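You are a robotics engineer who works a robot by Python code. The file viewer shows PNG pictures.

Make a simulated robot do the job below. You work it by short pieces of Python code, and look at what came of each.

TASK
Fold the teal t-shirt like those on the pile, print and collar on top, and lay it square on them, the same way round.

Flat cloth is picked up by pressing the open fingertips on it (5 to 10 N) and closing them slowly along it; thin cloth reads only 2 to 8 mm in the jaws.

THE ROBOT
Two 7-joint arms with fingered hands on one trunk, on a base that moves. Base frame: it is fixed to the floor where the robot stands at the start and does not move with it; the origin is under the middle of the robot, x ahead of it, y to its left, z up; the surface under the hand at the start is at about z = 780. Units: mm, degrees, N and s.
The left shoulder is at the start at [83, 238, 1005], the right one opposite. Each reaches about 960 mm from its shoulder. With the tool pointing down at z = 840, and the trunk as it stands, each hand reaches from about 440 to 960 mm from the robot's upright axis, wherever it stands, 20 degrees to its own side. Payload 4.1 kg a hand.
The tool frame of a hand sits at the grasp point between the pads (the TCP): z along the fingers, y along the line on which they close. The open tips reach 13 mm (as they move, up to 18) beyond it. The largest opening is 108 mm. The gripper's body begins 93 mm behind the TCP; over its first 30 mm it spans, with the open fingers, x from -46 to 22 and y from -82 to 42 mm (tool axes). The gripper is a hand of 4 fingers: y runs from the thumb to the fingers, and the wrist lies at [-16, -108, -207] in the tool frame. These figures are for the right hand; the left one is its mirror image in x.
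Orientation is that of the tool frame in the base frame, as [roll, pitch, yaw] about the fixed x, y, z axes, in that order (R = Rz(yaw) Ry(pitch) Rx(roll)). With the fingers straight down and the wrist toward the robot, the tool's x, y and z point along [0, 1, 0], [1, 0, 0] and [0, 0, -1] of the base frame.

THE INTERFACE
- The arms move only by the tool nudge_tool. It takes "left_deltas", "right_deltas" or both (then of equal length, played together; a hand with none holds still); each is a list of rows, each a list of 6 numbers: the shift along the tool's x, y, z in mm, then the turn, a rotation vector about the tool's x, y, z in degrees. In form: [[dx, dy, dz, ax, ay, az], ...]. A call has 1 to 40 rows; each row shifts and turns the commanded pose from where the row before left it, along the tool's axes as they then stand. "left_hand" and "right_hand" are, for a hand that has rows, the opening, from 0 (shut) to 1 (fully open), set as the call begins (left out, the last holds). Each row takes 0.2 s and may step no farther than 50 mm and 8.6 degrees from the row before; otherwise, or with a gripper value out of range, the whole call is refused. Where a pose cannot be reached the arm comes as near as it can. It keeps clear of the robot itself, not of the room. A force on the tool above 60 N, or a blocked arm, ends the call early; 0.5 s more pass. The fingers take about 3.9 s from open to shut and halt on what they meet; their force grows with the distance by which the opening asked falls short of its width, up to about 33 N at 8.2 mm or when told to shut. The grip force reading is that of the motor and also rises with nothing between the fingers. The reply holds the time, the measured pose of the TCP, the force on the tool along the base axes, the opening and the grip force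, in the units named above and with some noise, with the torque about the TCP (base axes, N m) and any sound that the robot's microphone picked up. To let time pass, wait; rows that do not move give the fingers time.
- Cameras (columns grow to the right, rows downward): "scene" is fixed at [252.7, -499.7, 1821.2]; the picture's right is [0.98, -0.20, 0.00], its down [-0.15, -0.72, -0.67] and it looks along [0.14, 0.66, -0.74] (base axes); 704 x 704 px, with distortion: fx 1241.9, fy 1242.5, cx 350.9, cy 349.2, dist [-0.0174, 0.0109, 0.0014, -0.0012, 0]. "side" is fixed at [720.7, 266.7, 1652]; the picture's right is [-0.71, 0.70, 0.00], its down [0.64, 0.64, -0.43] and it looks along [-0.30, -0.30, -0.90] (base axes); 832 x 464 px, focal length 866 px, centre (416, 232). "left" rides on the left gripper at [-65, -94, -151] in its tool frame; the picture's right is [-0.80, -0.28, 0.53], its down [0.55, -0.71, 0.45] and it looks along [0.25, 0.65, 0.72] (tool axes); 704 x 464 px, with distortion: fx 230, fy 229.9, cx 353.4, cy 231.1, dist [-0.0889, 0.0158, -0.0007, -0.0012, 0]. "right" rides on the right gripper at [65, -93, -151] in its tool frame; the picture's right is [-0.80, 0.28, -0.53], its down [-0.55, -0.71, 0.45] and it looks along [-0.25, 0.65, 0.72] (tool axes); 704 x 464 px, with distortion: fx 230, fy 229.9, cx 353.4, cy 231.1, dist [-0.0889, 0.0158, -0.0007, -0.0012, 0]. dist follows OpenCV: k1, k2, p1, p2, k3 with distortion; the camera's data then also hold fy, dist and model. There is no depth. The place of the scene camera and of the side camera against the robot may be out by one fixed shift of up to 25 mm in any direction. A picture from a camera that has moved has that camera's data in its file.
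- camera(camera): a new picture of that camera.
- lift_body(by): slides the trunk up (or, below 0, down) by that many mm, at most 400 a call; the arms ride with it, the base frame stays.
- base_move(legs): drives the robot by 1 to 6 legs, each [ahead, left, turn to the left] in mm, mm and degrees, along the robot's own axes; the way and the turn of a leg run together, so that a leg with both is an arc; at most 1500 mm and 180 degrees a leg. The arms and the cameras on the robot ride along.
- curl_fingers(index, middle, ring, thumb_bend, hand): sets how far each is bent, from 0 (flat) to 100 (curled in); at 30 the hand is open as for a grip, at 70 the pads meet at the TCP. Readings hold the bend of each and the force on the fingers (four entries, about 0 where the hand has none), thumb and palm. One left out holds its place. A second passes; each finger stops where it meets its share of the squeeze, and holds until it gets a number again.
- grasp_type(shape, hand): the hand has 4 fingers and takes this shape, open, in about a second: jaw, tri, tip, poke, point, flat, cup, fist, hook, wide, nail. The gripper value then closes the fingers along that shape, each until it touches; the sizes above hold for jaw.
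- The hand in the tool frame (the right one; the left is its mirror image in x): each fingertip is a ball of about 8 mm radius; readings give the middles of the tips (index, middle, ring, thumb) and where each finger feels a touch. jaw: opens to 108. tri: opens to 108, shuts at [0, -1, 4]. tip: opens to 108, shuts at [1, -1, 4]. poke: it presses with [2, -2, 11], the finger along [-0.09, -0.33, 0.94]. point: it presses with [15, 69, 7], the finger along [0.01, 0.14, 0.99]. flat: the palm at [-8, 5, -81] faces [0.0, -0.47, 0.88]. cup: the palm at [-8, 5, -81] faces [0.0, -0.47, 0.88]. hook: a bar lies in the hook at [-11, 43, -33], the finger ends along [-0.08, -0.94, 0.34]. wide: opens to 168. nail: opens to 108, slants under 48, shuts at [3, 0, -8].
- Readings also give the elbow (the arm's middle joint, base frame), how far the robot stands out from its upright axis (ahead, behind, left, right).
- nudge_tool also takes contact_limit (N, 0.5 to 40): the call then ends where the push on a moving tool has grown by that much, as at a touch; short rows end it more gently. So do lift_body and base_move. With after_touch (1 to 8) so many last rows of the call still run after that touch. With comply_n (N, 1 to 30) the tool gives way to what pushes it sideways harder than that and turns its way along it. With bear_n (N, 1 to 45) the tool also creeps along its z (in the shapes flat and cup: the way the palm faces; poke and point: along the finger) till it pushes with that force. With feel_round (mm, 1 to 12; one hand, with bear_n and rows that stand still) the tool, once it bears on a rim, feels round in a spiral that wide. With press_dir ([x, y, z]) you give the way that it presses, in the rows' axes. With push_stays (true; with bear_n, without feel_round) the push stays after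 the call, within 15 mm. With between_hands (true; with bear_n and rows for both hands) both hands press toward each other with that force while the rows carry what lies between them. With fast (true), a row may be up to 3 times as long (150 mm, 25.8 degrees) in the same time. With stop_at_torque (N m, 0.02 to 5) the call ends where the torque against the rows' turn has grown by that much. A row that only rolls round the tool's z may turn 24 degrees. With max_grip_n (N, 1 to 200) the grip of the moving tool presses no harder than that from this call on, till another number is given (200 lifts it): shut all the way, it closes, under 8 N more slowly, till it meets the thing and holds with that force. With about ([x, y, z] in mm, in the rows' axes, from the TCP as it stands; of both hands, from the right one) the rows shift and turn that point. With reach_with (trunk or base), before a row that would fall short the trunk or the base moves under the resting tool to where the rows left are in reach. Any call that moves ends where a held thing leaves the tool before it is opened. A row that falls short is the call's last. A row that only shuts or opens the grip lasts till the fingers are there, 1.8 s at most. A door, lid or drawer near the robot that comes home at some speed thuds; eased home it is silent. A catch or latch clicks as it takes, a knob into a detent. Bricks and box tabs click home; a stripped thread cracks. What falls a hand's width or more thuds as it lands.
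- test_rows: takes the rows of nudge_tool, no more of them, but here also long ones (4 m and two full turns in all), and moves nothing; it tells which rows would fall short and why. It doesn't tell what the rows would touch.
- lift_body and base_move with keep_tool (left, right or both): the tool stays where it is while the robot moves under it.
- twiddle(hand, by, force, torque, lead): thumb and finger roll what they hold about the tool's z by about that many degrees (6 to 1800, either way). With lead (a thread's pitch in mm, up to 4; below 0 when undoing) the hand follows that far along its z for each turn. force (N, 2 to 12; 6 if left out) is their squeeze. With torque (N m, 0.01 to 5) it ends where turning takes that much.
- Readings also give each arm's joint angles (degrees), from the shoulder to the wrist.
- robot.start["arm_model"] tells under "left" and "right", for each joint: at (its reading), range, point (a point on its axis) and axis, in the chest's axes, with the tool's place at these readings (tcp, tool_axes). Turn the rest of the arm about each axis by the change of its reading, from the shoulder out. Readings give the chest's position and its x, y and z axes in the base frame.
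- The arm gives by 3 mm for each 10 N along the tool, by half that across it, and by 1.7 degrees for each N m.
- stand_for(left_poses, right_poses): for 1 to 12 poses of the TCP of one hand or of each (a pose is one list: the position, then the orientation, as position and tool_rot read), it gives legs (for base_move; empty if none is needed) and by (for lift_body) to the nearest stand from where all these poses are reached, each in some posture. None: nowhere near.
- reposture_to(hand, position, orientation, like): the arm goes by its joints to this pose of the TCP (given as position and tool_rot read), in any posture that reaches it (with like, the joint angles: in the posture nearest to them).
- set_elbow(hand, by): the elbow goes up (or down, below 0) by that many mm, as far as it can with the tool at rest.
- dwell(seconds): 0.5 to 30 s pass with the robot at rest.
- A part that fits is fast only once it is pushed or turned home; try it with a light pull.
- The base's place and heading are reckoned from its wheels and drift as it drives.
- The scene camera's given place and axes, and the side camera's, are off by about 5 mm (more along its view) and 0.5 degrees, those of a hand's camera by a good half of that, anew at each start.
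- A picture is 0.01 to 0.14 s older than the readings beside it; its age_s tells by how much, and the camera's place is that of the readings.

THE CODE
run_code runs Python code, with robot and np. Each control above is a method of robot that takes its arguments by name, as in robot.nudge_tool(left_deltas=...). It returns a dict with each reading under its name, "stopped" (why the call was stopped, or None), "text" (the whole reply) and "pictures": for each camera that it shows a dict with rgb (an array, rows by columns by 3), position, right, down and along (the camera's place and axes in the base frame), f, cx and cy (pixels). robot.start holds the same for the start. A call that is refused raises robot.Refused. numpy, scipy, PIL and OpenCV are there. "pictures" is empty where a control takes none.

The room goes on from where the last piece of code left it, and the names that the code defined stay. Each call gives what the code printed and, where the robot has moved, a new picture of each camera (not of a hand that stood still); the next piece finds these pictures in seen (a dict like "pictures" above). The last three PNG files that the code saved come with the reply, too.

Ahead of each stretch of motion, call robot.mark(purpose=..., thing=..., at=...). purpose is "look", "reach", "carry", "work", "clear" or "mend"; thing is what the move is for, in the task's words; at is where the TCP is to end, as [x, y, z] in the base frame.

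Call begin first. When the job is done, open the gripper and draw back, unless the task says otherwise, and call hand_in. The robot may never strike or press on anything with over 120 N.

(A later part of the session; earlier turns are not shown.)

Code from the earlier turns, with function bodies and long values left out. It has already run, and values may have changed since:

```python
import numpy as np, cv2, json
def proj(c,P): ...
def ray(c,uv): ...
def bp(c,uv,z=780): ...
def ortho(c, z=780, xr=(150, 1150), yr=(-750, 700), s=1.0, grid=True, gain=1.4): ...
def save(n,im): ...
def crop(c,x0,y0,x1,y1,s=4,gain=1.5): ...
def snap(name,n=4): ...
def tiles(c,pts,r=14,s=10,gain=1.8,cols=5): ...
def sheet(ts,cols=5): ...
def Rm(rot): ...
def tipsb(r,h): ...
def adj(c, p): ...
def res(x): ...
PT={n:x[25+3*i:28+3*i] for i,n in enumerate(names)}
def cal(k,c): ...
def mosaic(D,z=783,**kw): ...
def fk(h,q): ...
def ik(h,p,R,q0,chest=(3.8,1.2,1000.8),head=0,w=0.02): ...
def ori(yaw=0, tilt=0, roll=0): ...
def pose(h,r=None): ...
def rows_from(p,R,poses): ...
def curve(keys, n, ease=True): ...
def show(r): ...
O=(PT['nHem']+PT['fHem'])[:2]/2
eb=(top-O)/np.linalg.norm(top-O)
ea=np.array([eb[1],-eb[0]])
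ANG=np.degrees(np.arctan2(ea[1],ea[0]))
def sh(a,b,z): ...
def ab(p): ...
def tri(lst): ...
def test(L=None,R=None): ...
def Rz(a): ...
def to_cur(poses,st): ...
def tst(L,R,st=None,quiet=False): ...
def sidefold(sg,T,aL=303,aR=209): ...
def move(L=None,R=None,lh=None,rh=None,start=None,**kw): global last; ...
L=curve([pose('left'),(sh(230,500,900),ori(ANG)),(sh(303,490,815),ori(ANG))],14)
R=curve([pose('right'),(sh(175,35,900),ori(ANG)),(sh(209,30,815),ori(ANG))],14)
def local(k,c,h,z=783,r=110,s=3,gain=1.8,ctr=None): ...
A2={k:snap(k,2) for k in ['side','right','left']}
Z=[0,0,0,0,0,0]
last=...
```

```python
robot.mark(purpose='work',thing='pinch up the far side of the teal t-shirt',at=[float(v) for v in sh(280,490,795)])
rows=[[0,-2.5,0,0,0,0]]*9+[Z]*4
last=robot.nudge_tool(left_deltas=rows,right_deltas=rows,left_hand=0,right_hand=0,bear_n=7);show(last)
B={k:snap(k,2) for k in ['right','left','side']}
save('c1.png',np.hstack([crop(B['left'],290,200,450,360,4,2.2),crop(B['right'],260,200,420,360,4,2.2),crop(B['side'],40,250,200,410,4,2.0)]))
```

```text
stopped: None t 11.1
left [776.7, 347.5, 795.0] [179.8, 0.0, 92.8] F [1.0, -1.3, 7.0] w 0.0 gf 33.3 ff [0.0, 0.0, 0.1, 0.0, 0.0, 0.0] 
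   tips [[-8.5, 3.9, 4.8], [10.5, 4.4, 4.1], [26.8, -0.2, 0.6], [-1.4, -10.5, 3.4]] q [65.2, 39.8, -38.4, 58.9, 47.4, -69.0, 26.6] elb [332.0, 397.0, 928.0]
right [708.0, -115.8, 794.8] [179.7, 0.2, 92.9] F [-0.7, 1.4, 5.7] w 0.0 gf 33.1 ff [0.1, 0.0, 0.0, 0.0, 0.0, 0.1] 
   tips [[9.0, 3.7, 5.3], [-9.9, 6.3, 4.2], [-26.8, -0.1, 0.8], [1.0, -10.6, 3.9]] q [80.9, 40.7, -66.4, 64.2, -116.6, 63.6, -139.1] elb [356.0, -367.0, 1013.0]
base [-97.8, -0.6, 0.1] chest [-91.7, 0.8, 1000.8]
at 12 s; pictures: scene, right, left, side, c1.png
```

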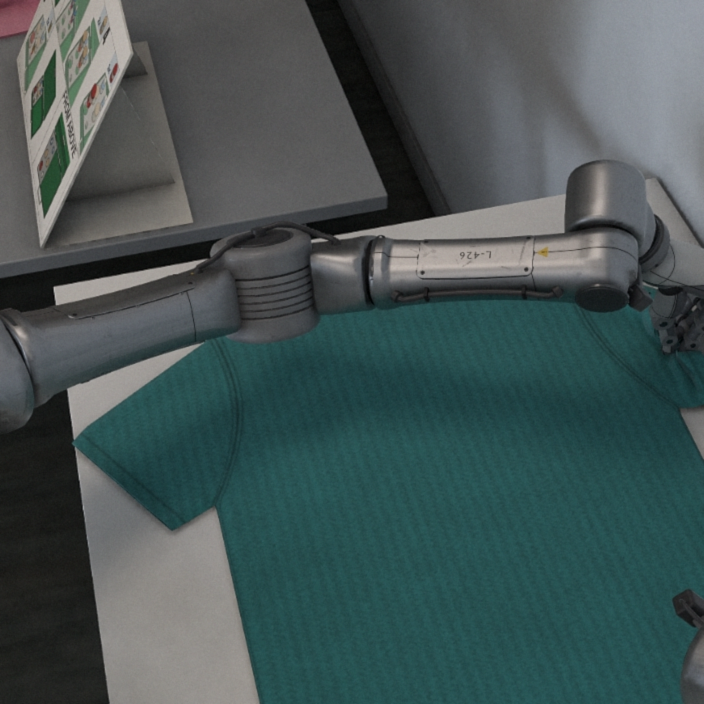

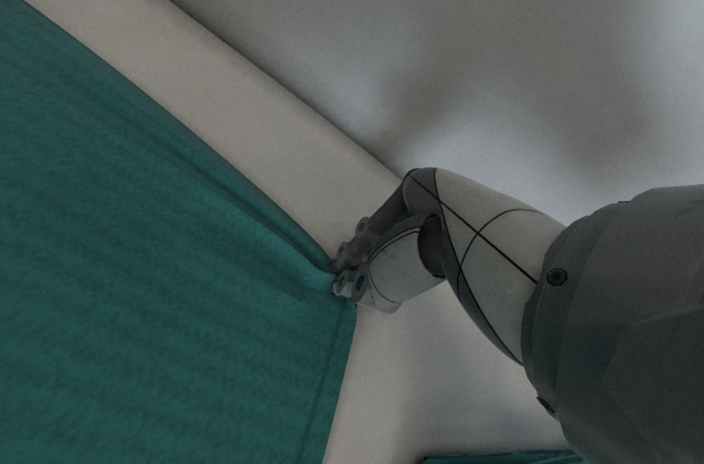

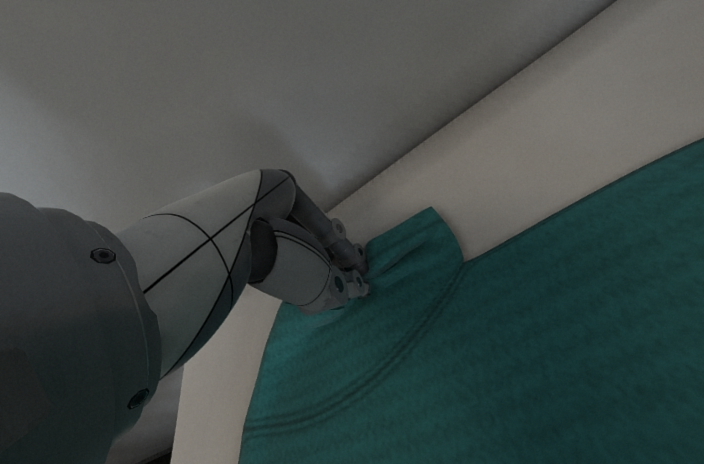

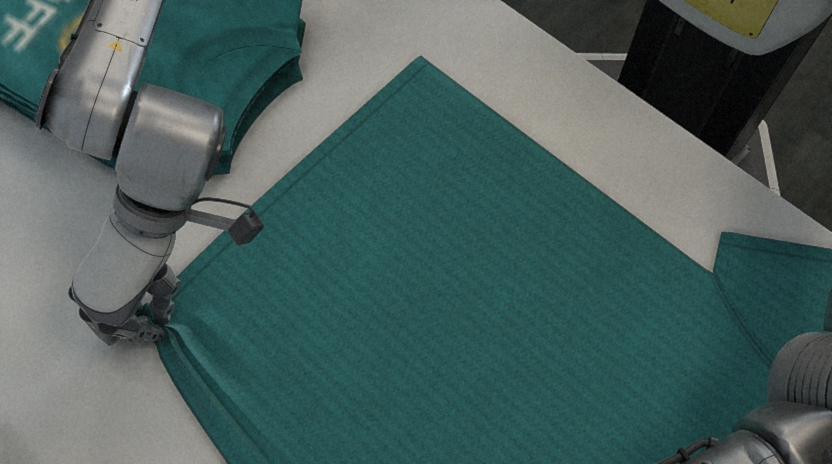

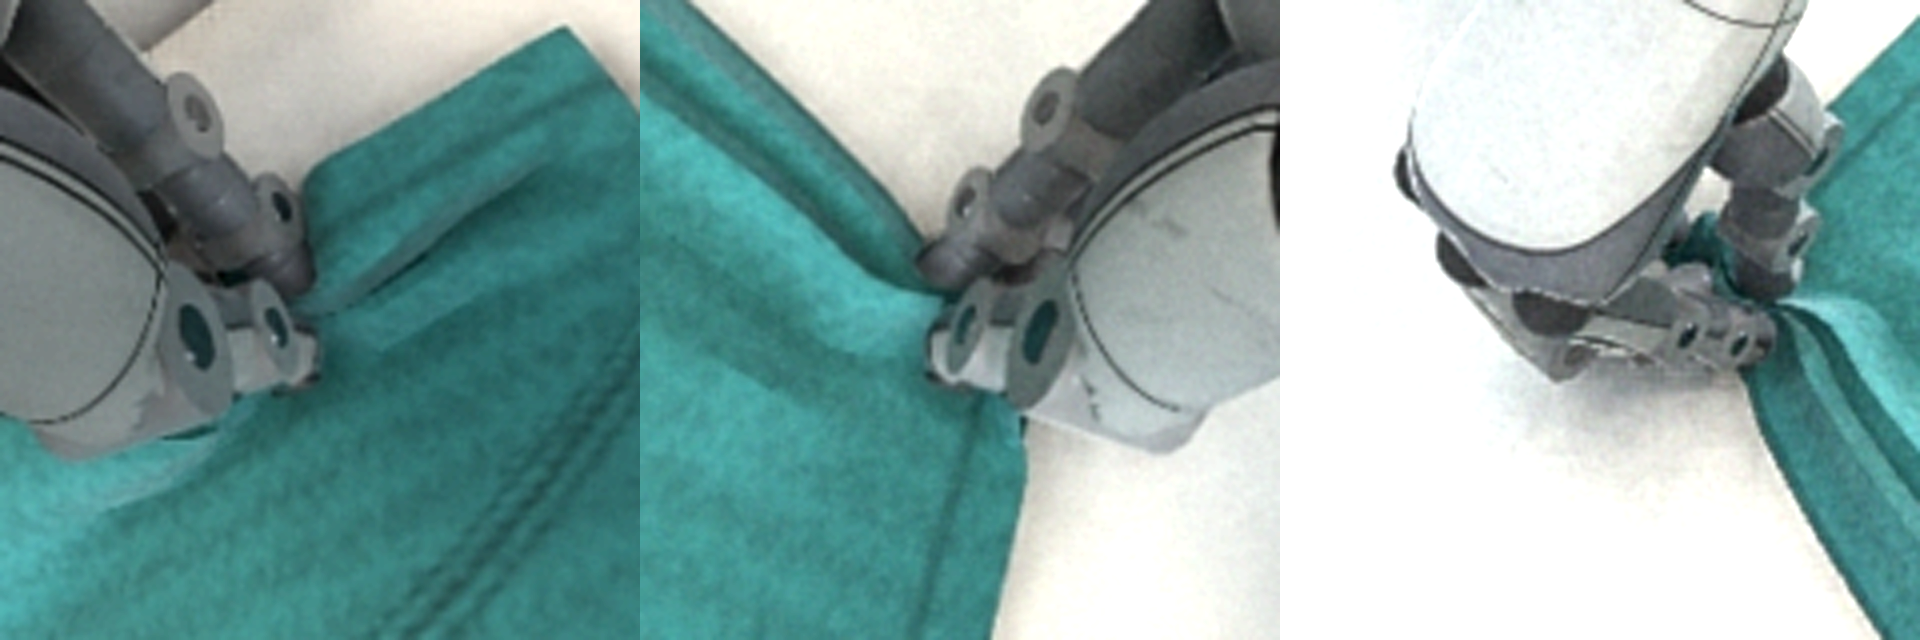

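```python
aL0,bL0=ab(last['left_position']);aR0,bR0=ab(last['right_position']);print(aL0,bL0,aR0,bR0)
F=139
def arcpose(a0,b,th,T,sg=1,hk=0.8,zend=12):
    r=abs(a0)-F;u=th/180
    return (sh(sg*(F+r*np.cos(np.radians(th))),b,795+hk*r*np.sin(np.radians(th))+zend*u),ori(ANG,sg*T*u))
robot.mark(purpose='work',thing='fold the far side of the teal t-shirt in',at=[float(v) for v in sh(0,490,807)])
ths=[5,13,22,32,43,54,65,76,85,90]
L=[arcpose(aL0,bL0+2*t/90,t,35) for t in ths];R=[arcpose(aR0,bR0-2*t/90,t,35) for t in ths]
move(L,R)
```

```text
278.7493131799465 488.617104950171 184.98569810895845 29.732626580266267
stopped: None t 14.9
left [637.4, 340.5, 908.4] [162.7, 0.0, 93.3] F [1.3, -1.2, -0.1] w 0.0 gf 33.4 ff [0.0, 0.0, 0.0, 0.0, 0.0, 0.0] 
   tips [[-10.6, 5.1, 5.2], [12.1, 0.6, 2.8], [26.4, 0.3, -0.2], [-1.2, -7.1, 3.1]] q [46.7, 57.0, -25.9, 111.4, 36.7, -80.2, 48.4] elb [230.0, 517.0, 899.0]
right [662.8, -120.9, 834.0] [162.9, -0.4, 93.5] F [-1.0, 1.3, -0.8] w 0.0 gf 32.8 ff [0.0, 0.0, 0.1, 0.0, 0.0, 0.1] 
   tips [[11.4, 4.1, 4.9], [-10.5, 3.9, 5.0], [-26.8, -0.1, 0.8], [1.0, -8.8, 3.3]] q [79.4, 52.0, -66.6, 92.7, -135.1, 62.9, -116.0] elb [324.0, -434.0, 1030.0]
base [-97.7, -0.6, 0.1] chest [-90.6, 1.1, 1001.5]
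at 15 s; pictures: scene, right, left, side
```

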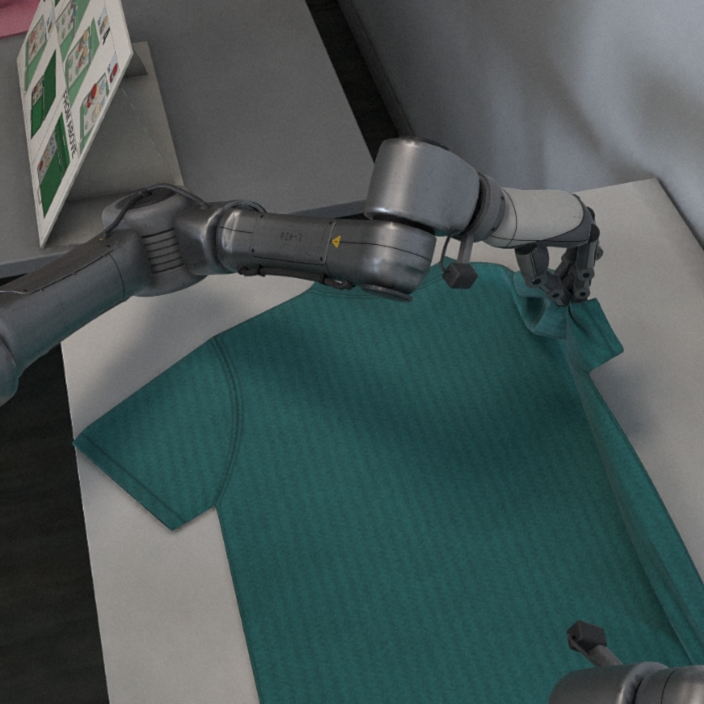

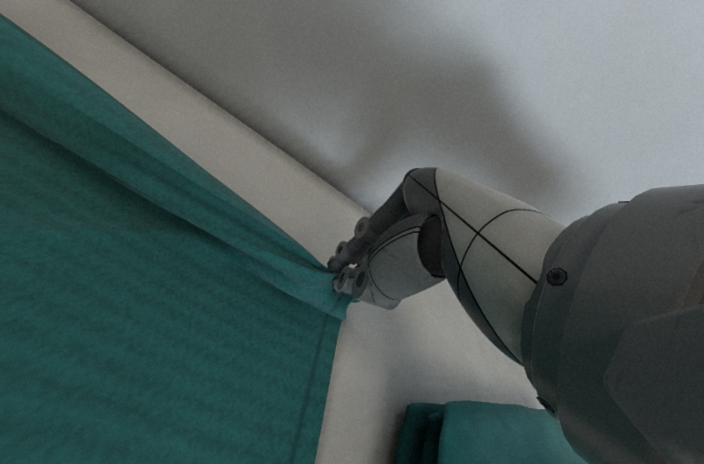

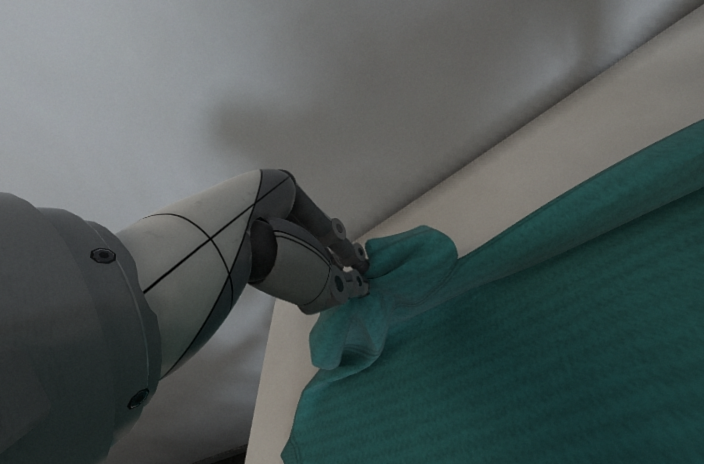

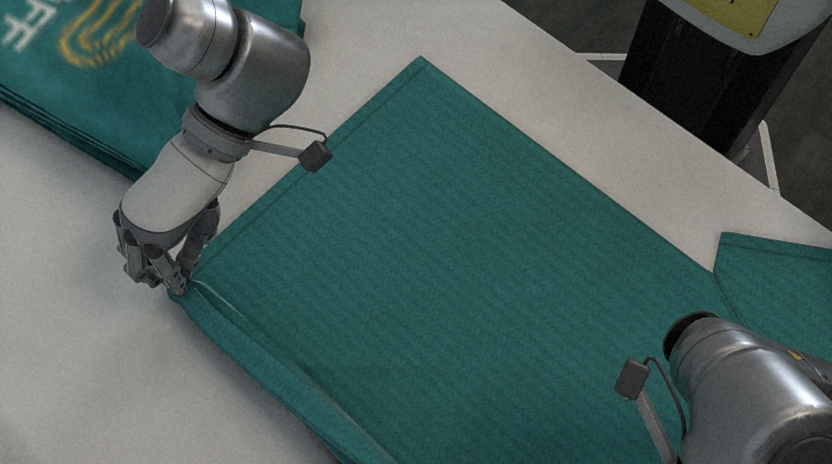

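```python
B={k:snap(k,2) for k in ['right','left','side','scene']}
save('c1.png',np.hstack([crop(B['scene'],460,220,704,464,4,2.0),crop(B['left'],270,190,514,434,4,2.4)]))
save('c2.png',np.hstack([crop(B['side'],140,220,420,464,3,2.0),crop(B['right'],120,120,400,364,3,2.4)]))
```

```text
at 16 s; pictures: c1.png, c2.png
```

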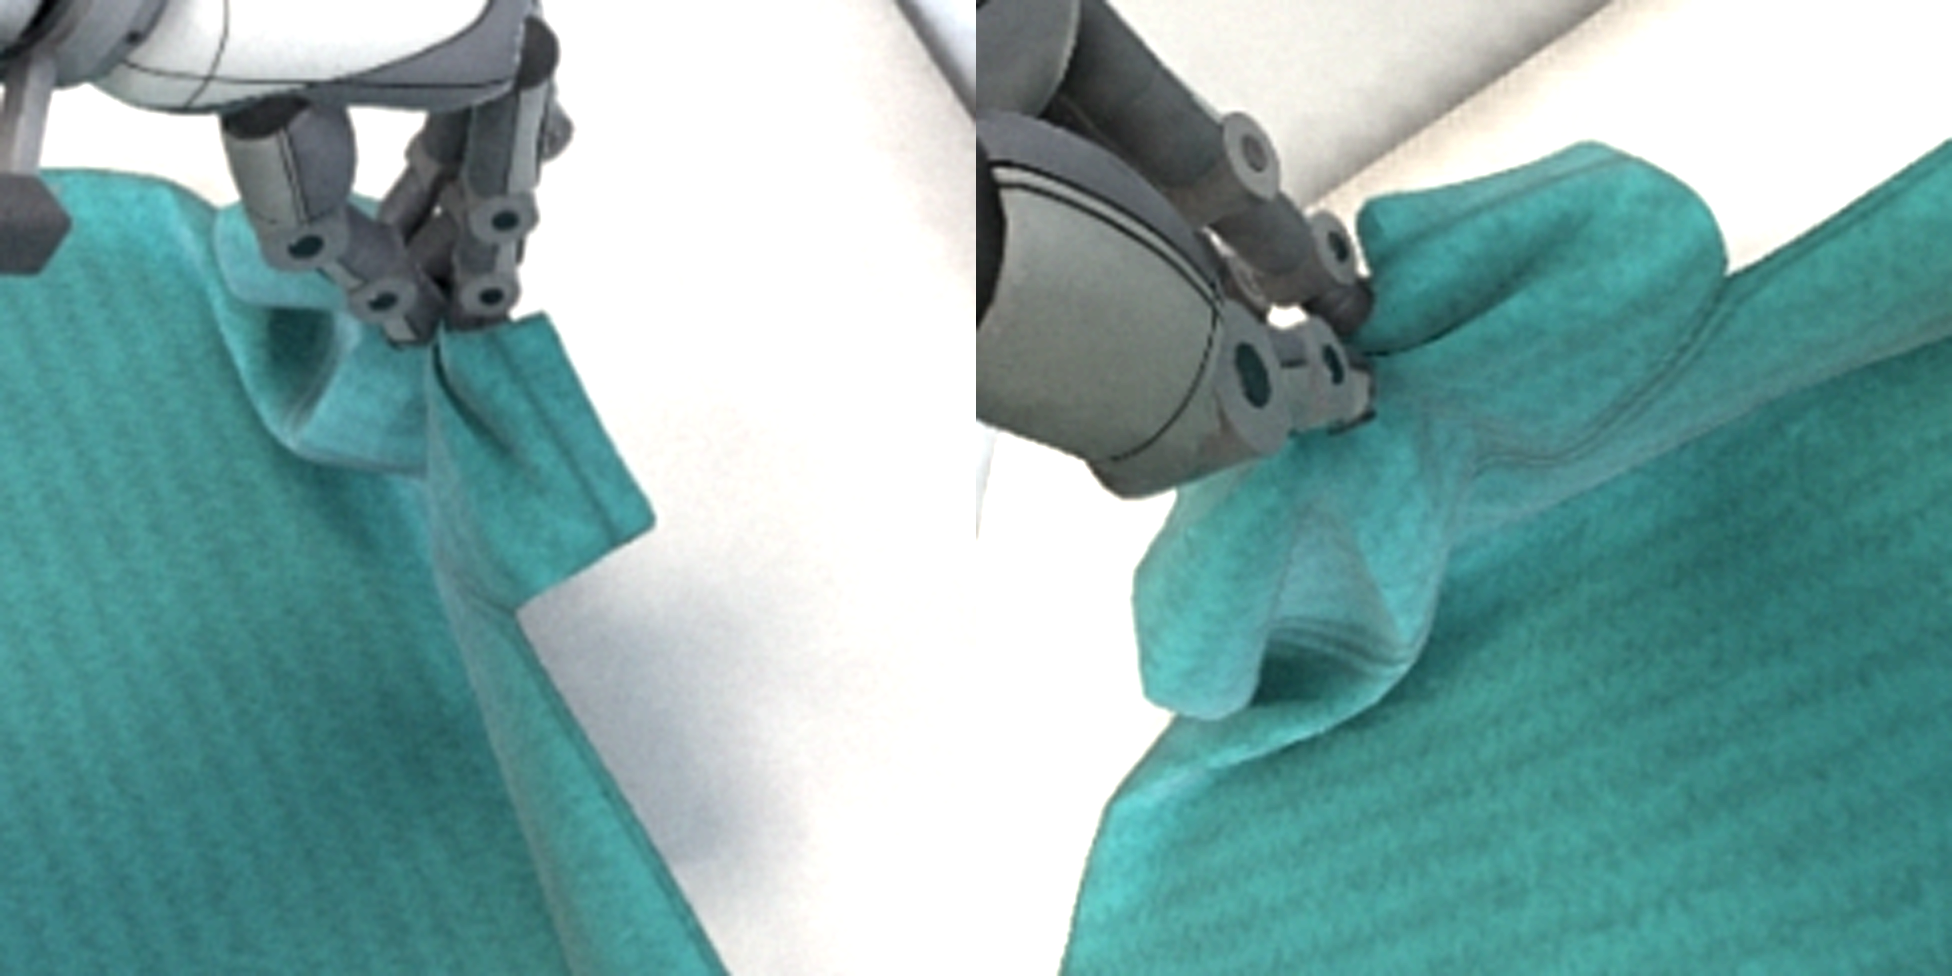

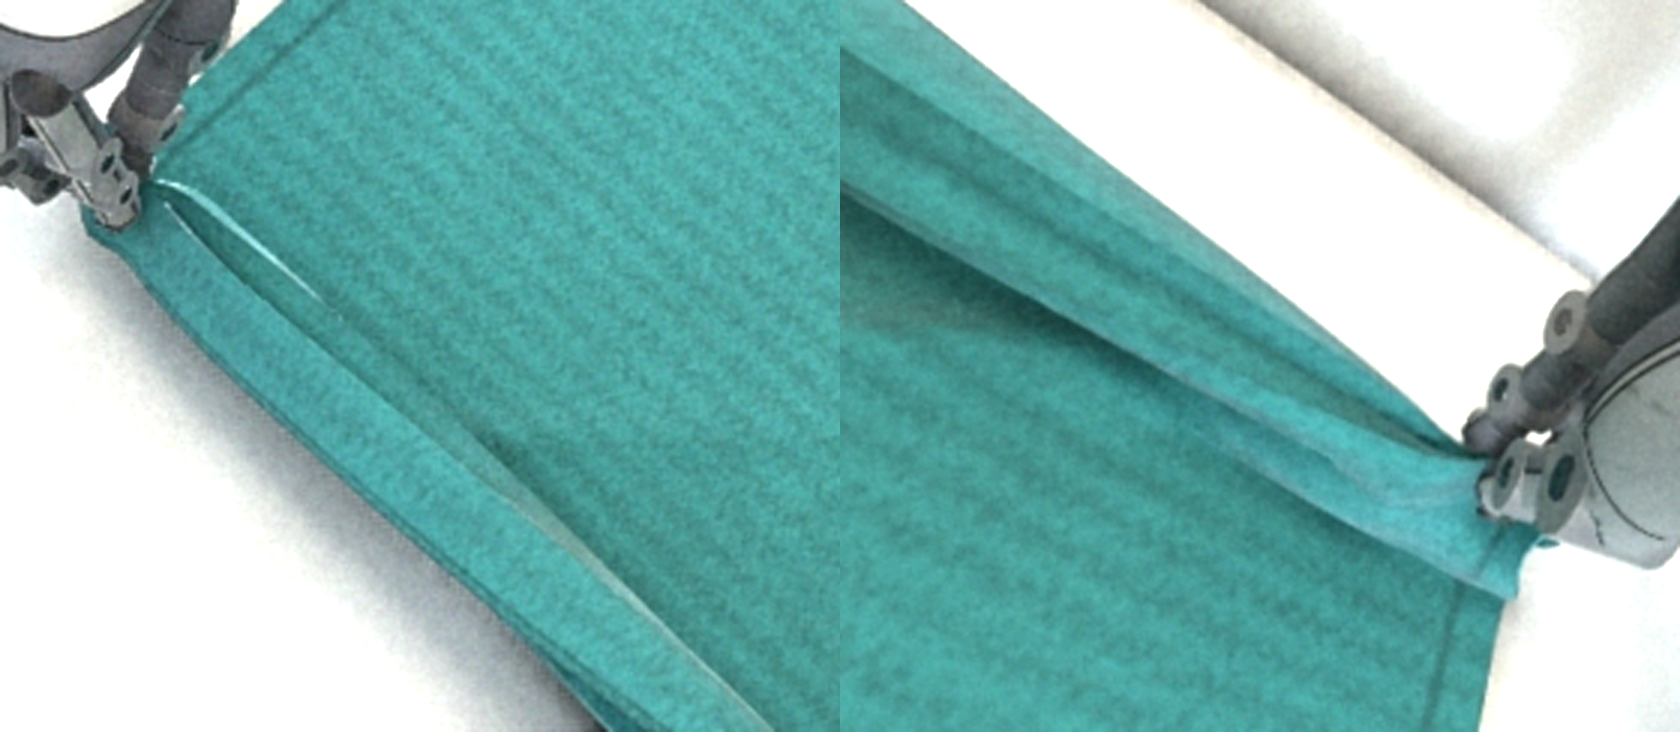

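```python
ths=[97,107,117,127,137,147,156,164,170]
L=[arcpose(aL0,bL0+2,t,35,zend=14) for t in ths];R=[arcpose(aR0,bR0-2,t,35,zend=14) for t in ths]
move(L,R)
def shview(k,c,z=786,ar=(-420,420),br=(-60,780),s=1.2,gain=1.7,lines=(138,-138)):
    # shirt-aligned top view: up=+a, left=+b
    As=np.arange(ar[1],ar[0],-1/s);Bs=np.arange(br[1],br[0],-1/s);Bg,Ag=np.meshgrid(Bs,As)
    P=np.concatenate([O+Ag[...,None]*ea+Bg[...,None]*eb,np.full(Ag.shape+(1,),z)],-1)
    uv=np.nan_to_num(proj(cal(k,c),P),nan=-10).clip(-1e4,1e4).astype(np.float32)
    im=np.clip(cv2.remap(np.ascontiguousarray(c['rgb']),uv[...,0],uv[...,1],cv2.INTER_CUBIC)*gain,0,255).astype(np.uint8)
    for a in lines:
        r=int(round((ar[1]-a)*s))
        for q in range(0,im.shape[1],16): cv2.line(im,(q,r),(q+5,r),(255,0,0),1)
    for a in range(int(np.ceil(ar[0]/50))*50,ar[1],50):
        r=int(round((ar[1]-a)*s));cv2.line(im,(0,r),(8,r),(255,0,255),1);cv2.putText(im,str(a),(10,r+4),0,0.4,(255,0,255),1)
    for b in range(int(np.ceil(br[0]/100))*100,br[1],100):
        q=int(round((br[1]-b)*s));cv2.line(im,(q,0),(q,8),(255,0,255),1);cv2.putText(im,str(b),(q-10,20),0,0.4,(255,0,255),1)
    return im
def views(ks=('scene','side','left','right'),n=2,**kw):
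    global B
    B={k:snap(k,n) for k in ks}
    ims=[shview(k,B[k],**kw) for k in ks]
    save('v.png',sheet(ims,2 if len(ims)>1 else 1))
views(ar=(-280,280),s=1.15)
```

```text
stopped: stopped in row 7 (left hand): the arm was blocked; the commanded pose is now the measured one t 17.5
left [525.7, 335.7, 876.4] [151.9, -0.4, 93.6] F [0.7, -0.7, 0.0] w 0.0 gf 33.5 ff [0.1, 0.0, 0.0, 0.0, 0.0, 0.0] 
   tips [[-10.6, 5.1, 5.2], [12.1, 0.6, 2.8], [26.4, 0.3, -0.2], [-1.2, -7.1, 3.1]] q [24.6, 61.4, -19.7, 135.3, 19.2, -77.5, 58.7] elb [128.0, 559.0, 846.0]
right [625.2, -121.8, 828.4] [152.4, -0.1, 93.0] F [-2.1, 1.4, 2.3] w 0.0 gf 32.9 ff [0.1, 0.1, 0.0, 0.0, 0.0, 0.1] 
   tips [[11.2, 5.1, 4.5], [-10.5, 3.9, 5.0], [-26.8, -0.1, 0.8], [1.0, -8.8, 3.3]] q [75.7, 55.0, -66.6, 108.6, -152.1, 68.6, -102.1] elb [309.0, -456.0, 1015.0]
base [-97.8, -0.7, 0.1] chest [-91.8, 0.3, 1000.0]
at 18 s; pictures: scene, right, left, side, v.png
```

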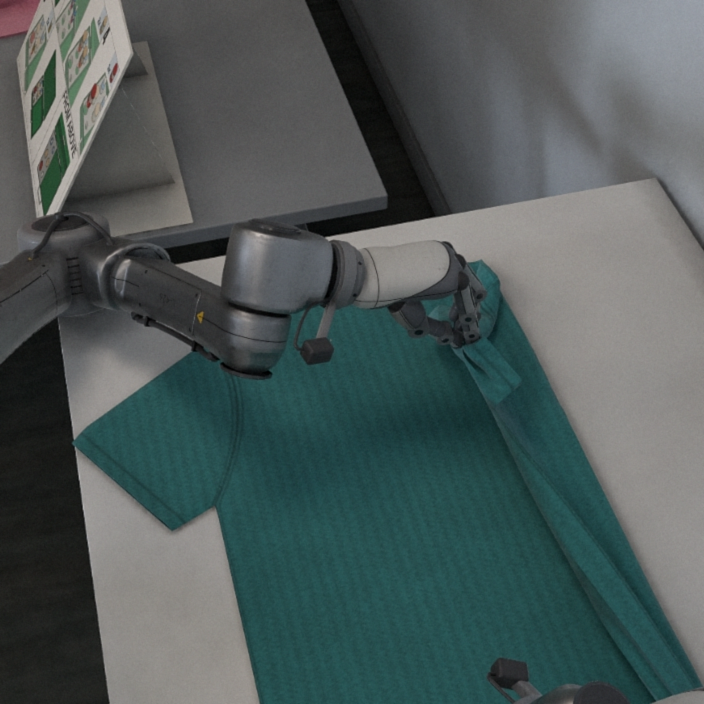

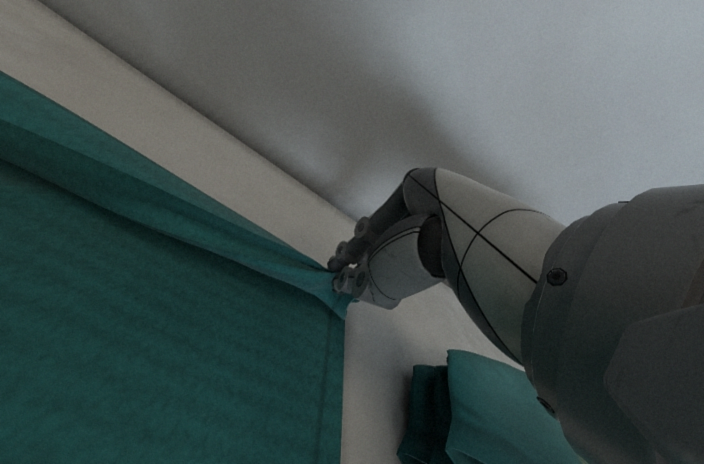

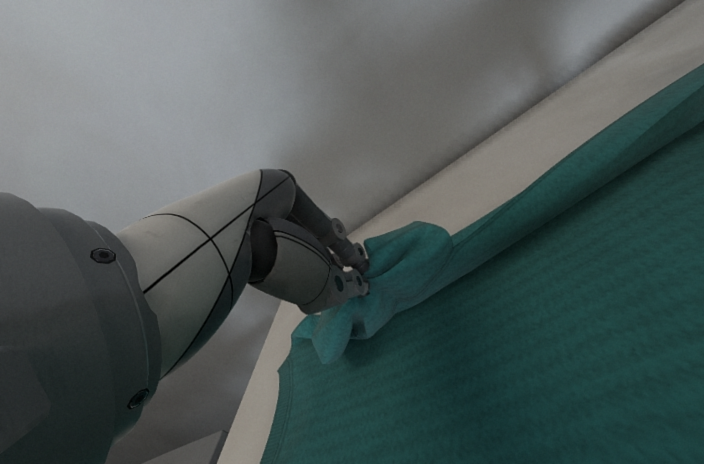

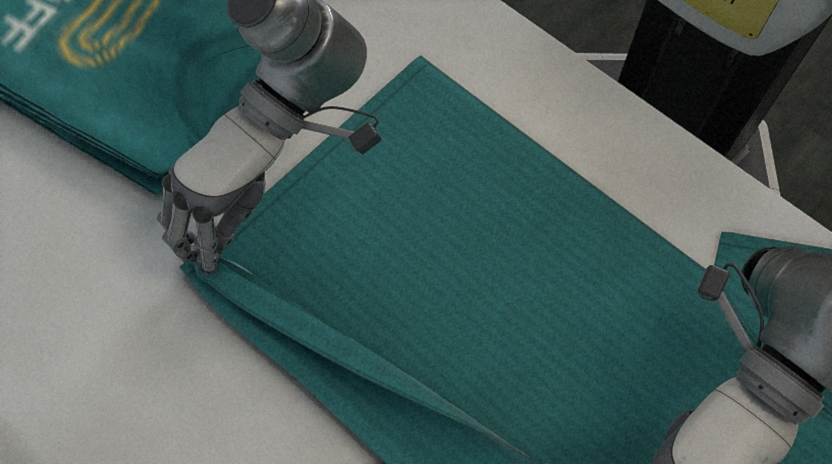

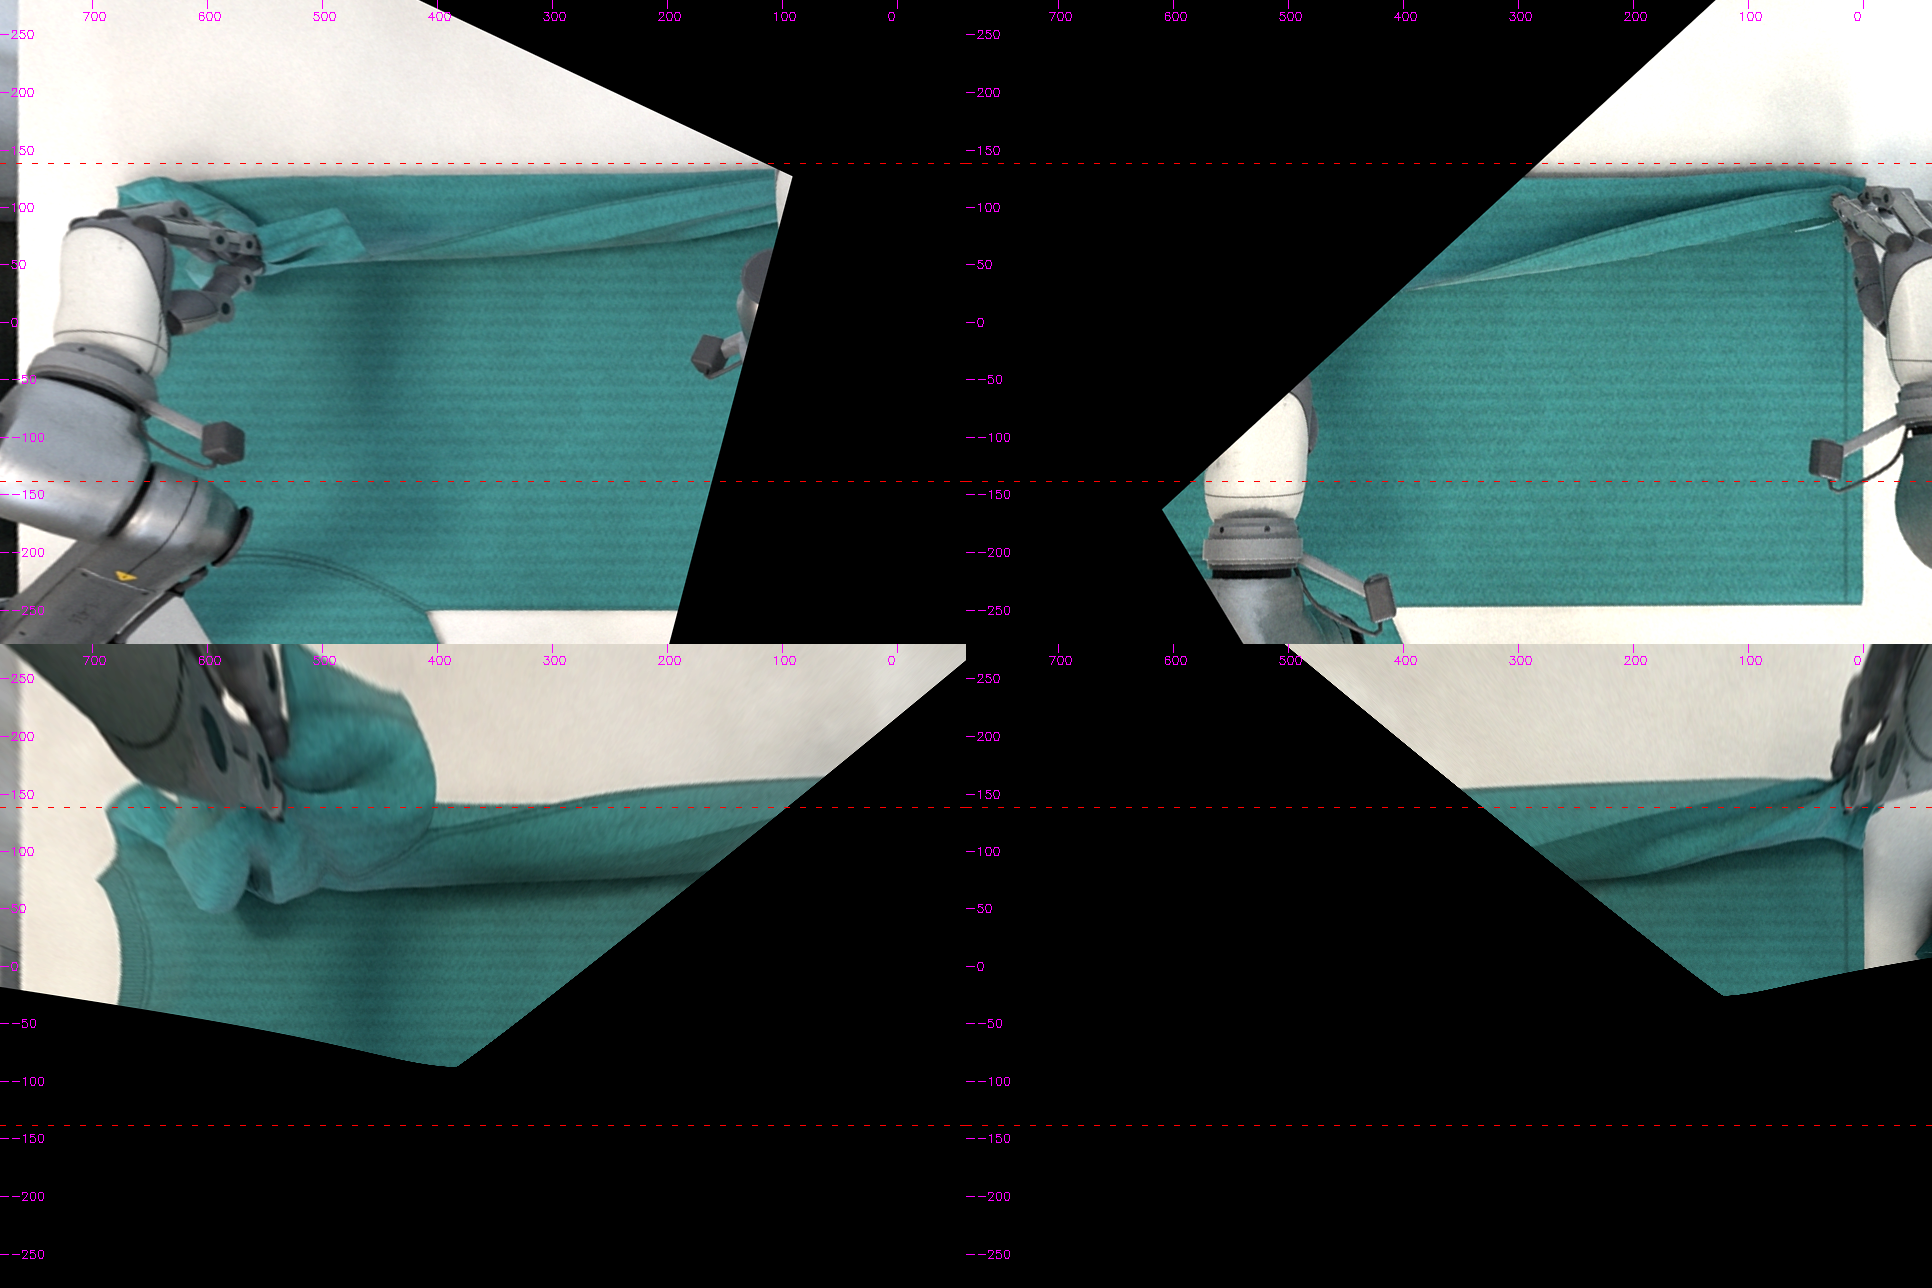

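```python
robot.mark(purpose='mend',thing='left elbow clear of the table while holding the sleeve',at=[float(v) for v in last['left_position']])
last=robot.set_elbow(hand='left',by=150);show(last)
views(ks=('scene','side'),ar=(-100,220),s=1.15)
```

```text
stopped: None t 19.8
left [526.2, 336.1, 875.9] [152.0, -0.3, 93.5] F [0.4, -1.2, 1.0] w 0.0 gf 32.9 ff [0.0, 0.0, 0.0, 0.1, 0.0, 0.0] 
   tips [[-10.6, 5.1, 5.2], [12.1, 0.6, 2.8], [26.4, 0.3, -0.2], [-1.2, -7.1, 3.1]] q [39.2, 84.0, -48.1, 135.4, 15.7, -63.7, 85.0] elb [114.0, 601.0, 995.0]
right [625.8, -121.4, 828.1] [152.4, 0.0, 93.1] F [-2.3, 2.1, 2.5] w 0.0 gf 32.9 ff [0.0, 0.0, 0.1, 0.1, 0.0, 0.1] 
   tips [[11.2, 5.1, 4.5], [-10.5, 3.9, 5.0], [-26.8, -0.1, 0.8], [1.0, -8.8, 3.3]] q [75.3, 54.9, -66.7, 108.6, -152.6, 68.4, -101.9] elb [309.0, -456.0, 1016.0]
base [-97.8, -0.7, 0.1] chest [-91.5, 1.2, 1004.1]
at 20 s; pictures: scene, side, v.png
```

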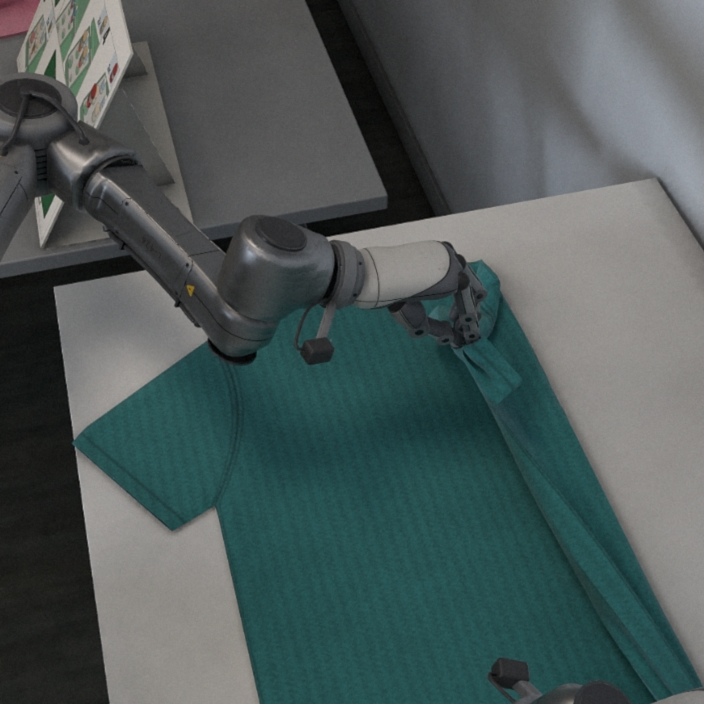

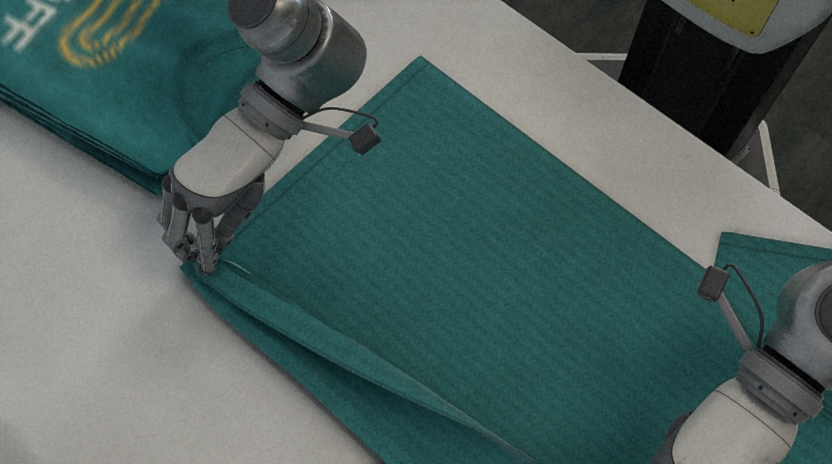

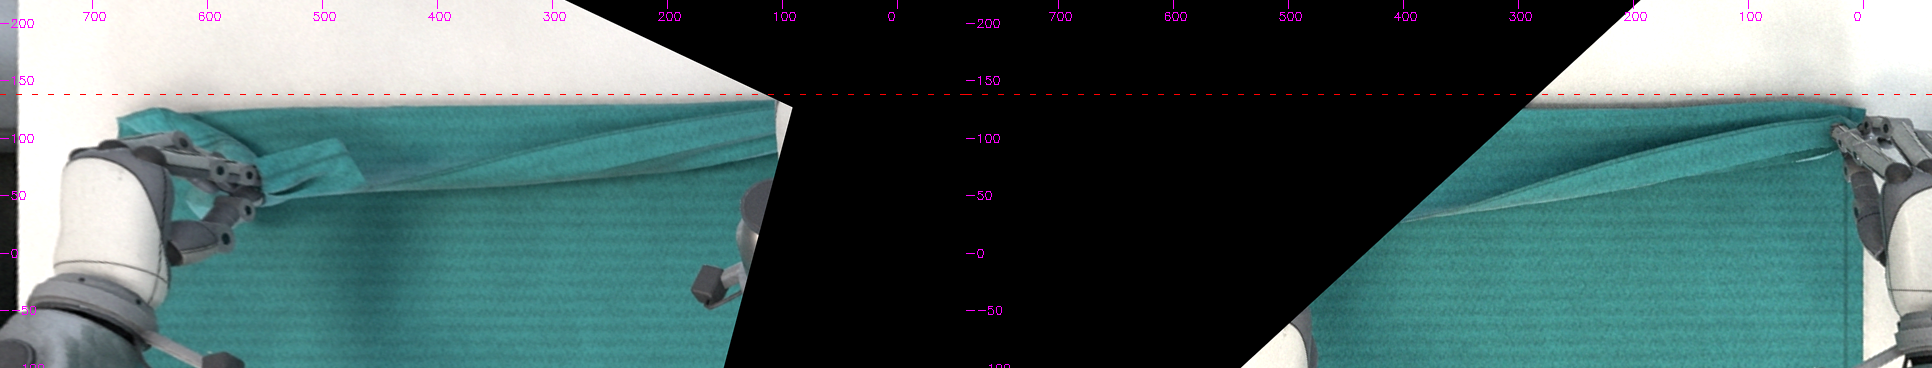

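```python
print(ab(last['left_position']),ab(last['right_position']))
robot.mark(purpose='work',thing='lay the far side of the teal t-shirt down on its back',at=[float(v) for v in sh(14,490,815)])
L=curve([pose('left'),(sh(24,490,845),ori(ANG,29)),(sh(17,490,815),ori(ANG,30))],6)
R=curve([pose('right'),(sh(104,28,818),ori(ANG,29)),(sh(104,28,808),ori(ANG,30))],6)
move(L,R)
views(ks=('scene','side'),ar=(-100,220),s=1.15)
save('c1.png',np.hstack([crop(B['scene'],400,220,704,704,2,2.0),crop(B['side'],140,222,560,464,4,2.0)[:, :1000]]))
```

```text
[ 28.  490.8] [102.6  28.6]
stopped: None t 22.4
left [515.6, 334.8, 815.3] [150.0, -0.1, 93.1] F [0.3, -1.8, 2.2] w 0.0 gf 32.8 ff [0.0, 0.1, 0.0, 0.0, 0.1, 0.1] 
   tips [[-10.6, 5.1, 5.2], [12.1, 0.6, 2.8], [26.4, 0.3, -0.2], [-1.2, -7.1, 3.1]] q [31.1, 80.9, -50.7, 133.7, 1.3, -61.0, 90.0] elb [101.0, 602.0, 955.0]
right [627.1, -122.2, 809.2] [150.2, 0.3, 93.1] F [-3.5, 2.9, 3.2] w 0.0 gf 32.8 ff [0.0, 0.1, 0.0, 0.0, 0.0, 0.0] 
   tips [[11.2, 5.1, 4.5], [-10.8, 5.5, 5.0], [-26.8, -0.1, 0.8], [1.0, -8.8, 3.3]] q [73.3, 54.3, -67.4, 109.5, -157.8, 68.3, -99.7] elb [308.0, -457.1, 999.0]
base [-97.8, -0.6, 0.1] chest [-91.8, 1.2, 1000.3]
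at 23 s; pictures: scene, right, left, side, v.png, c1.png
```

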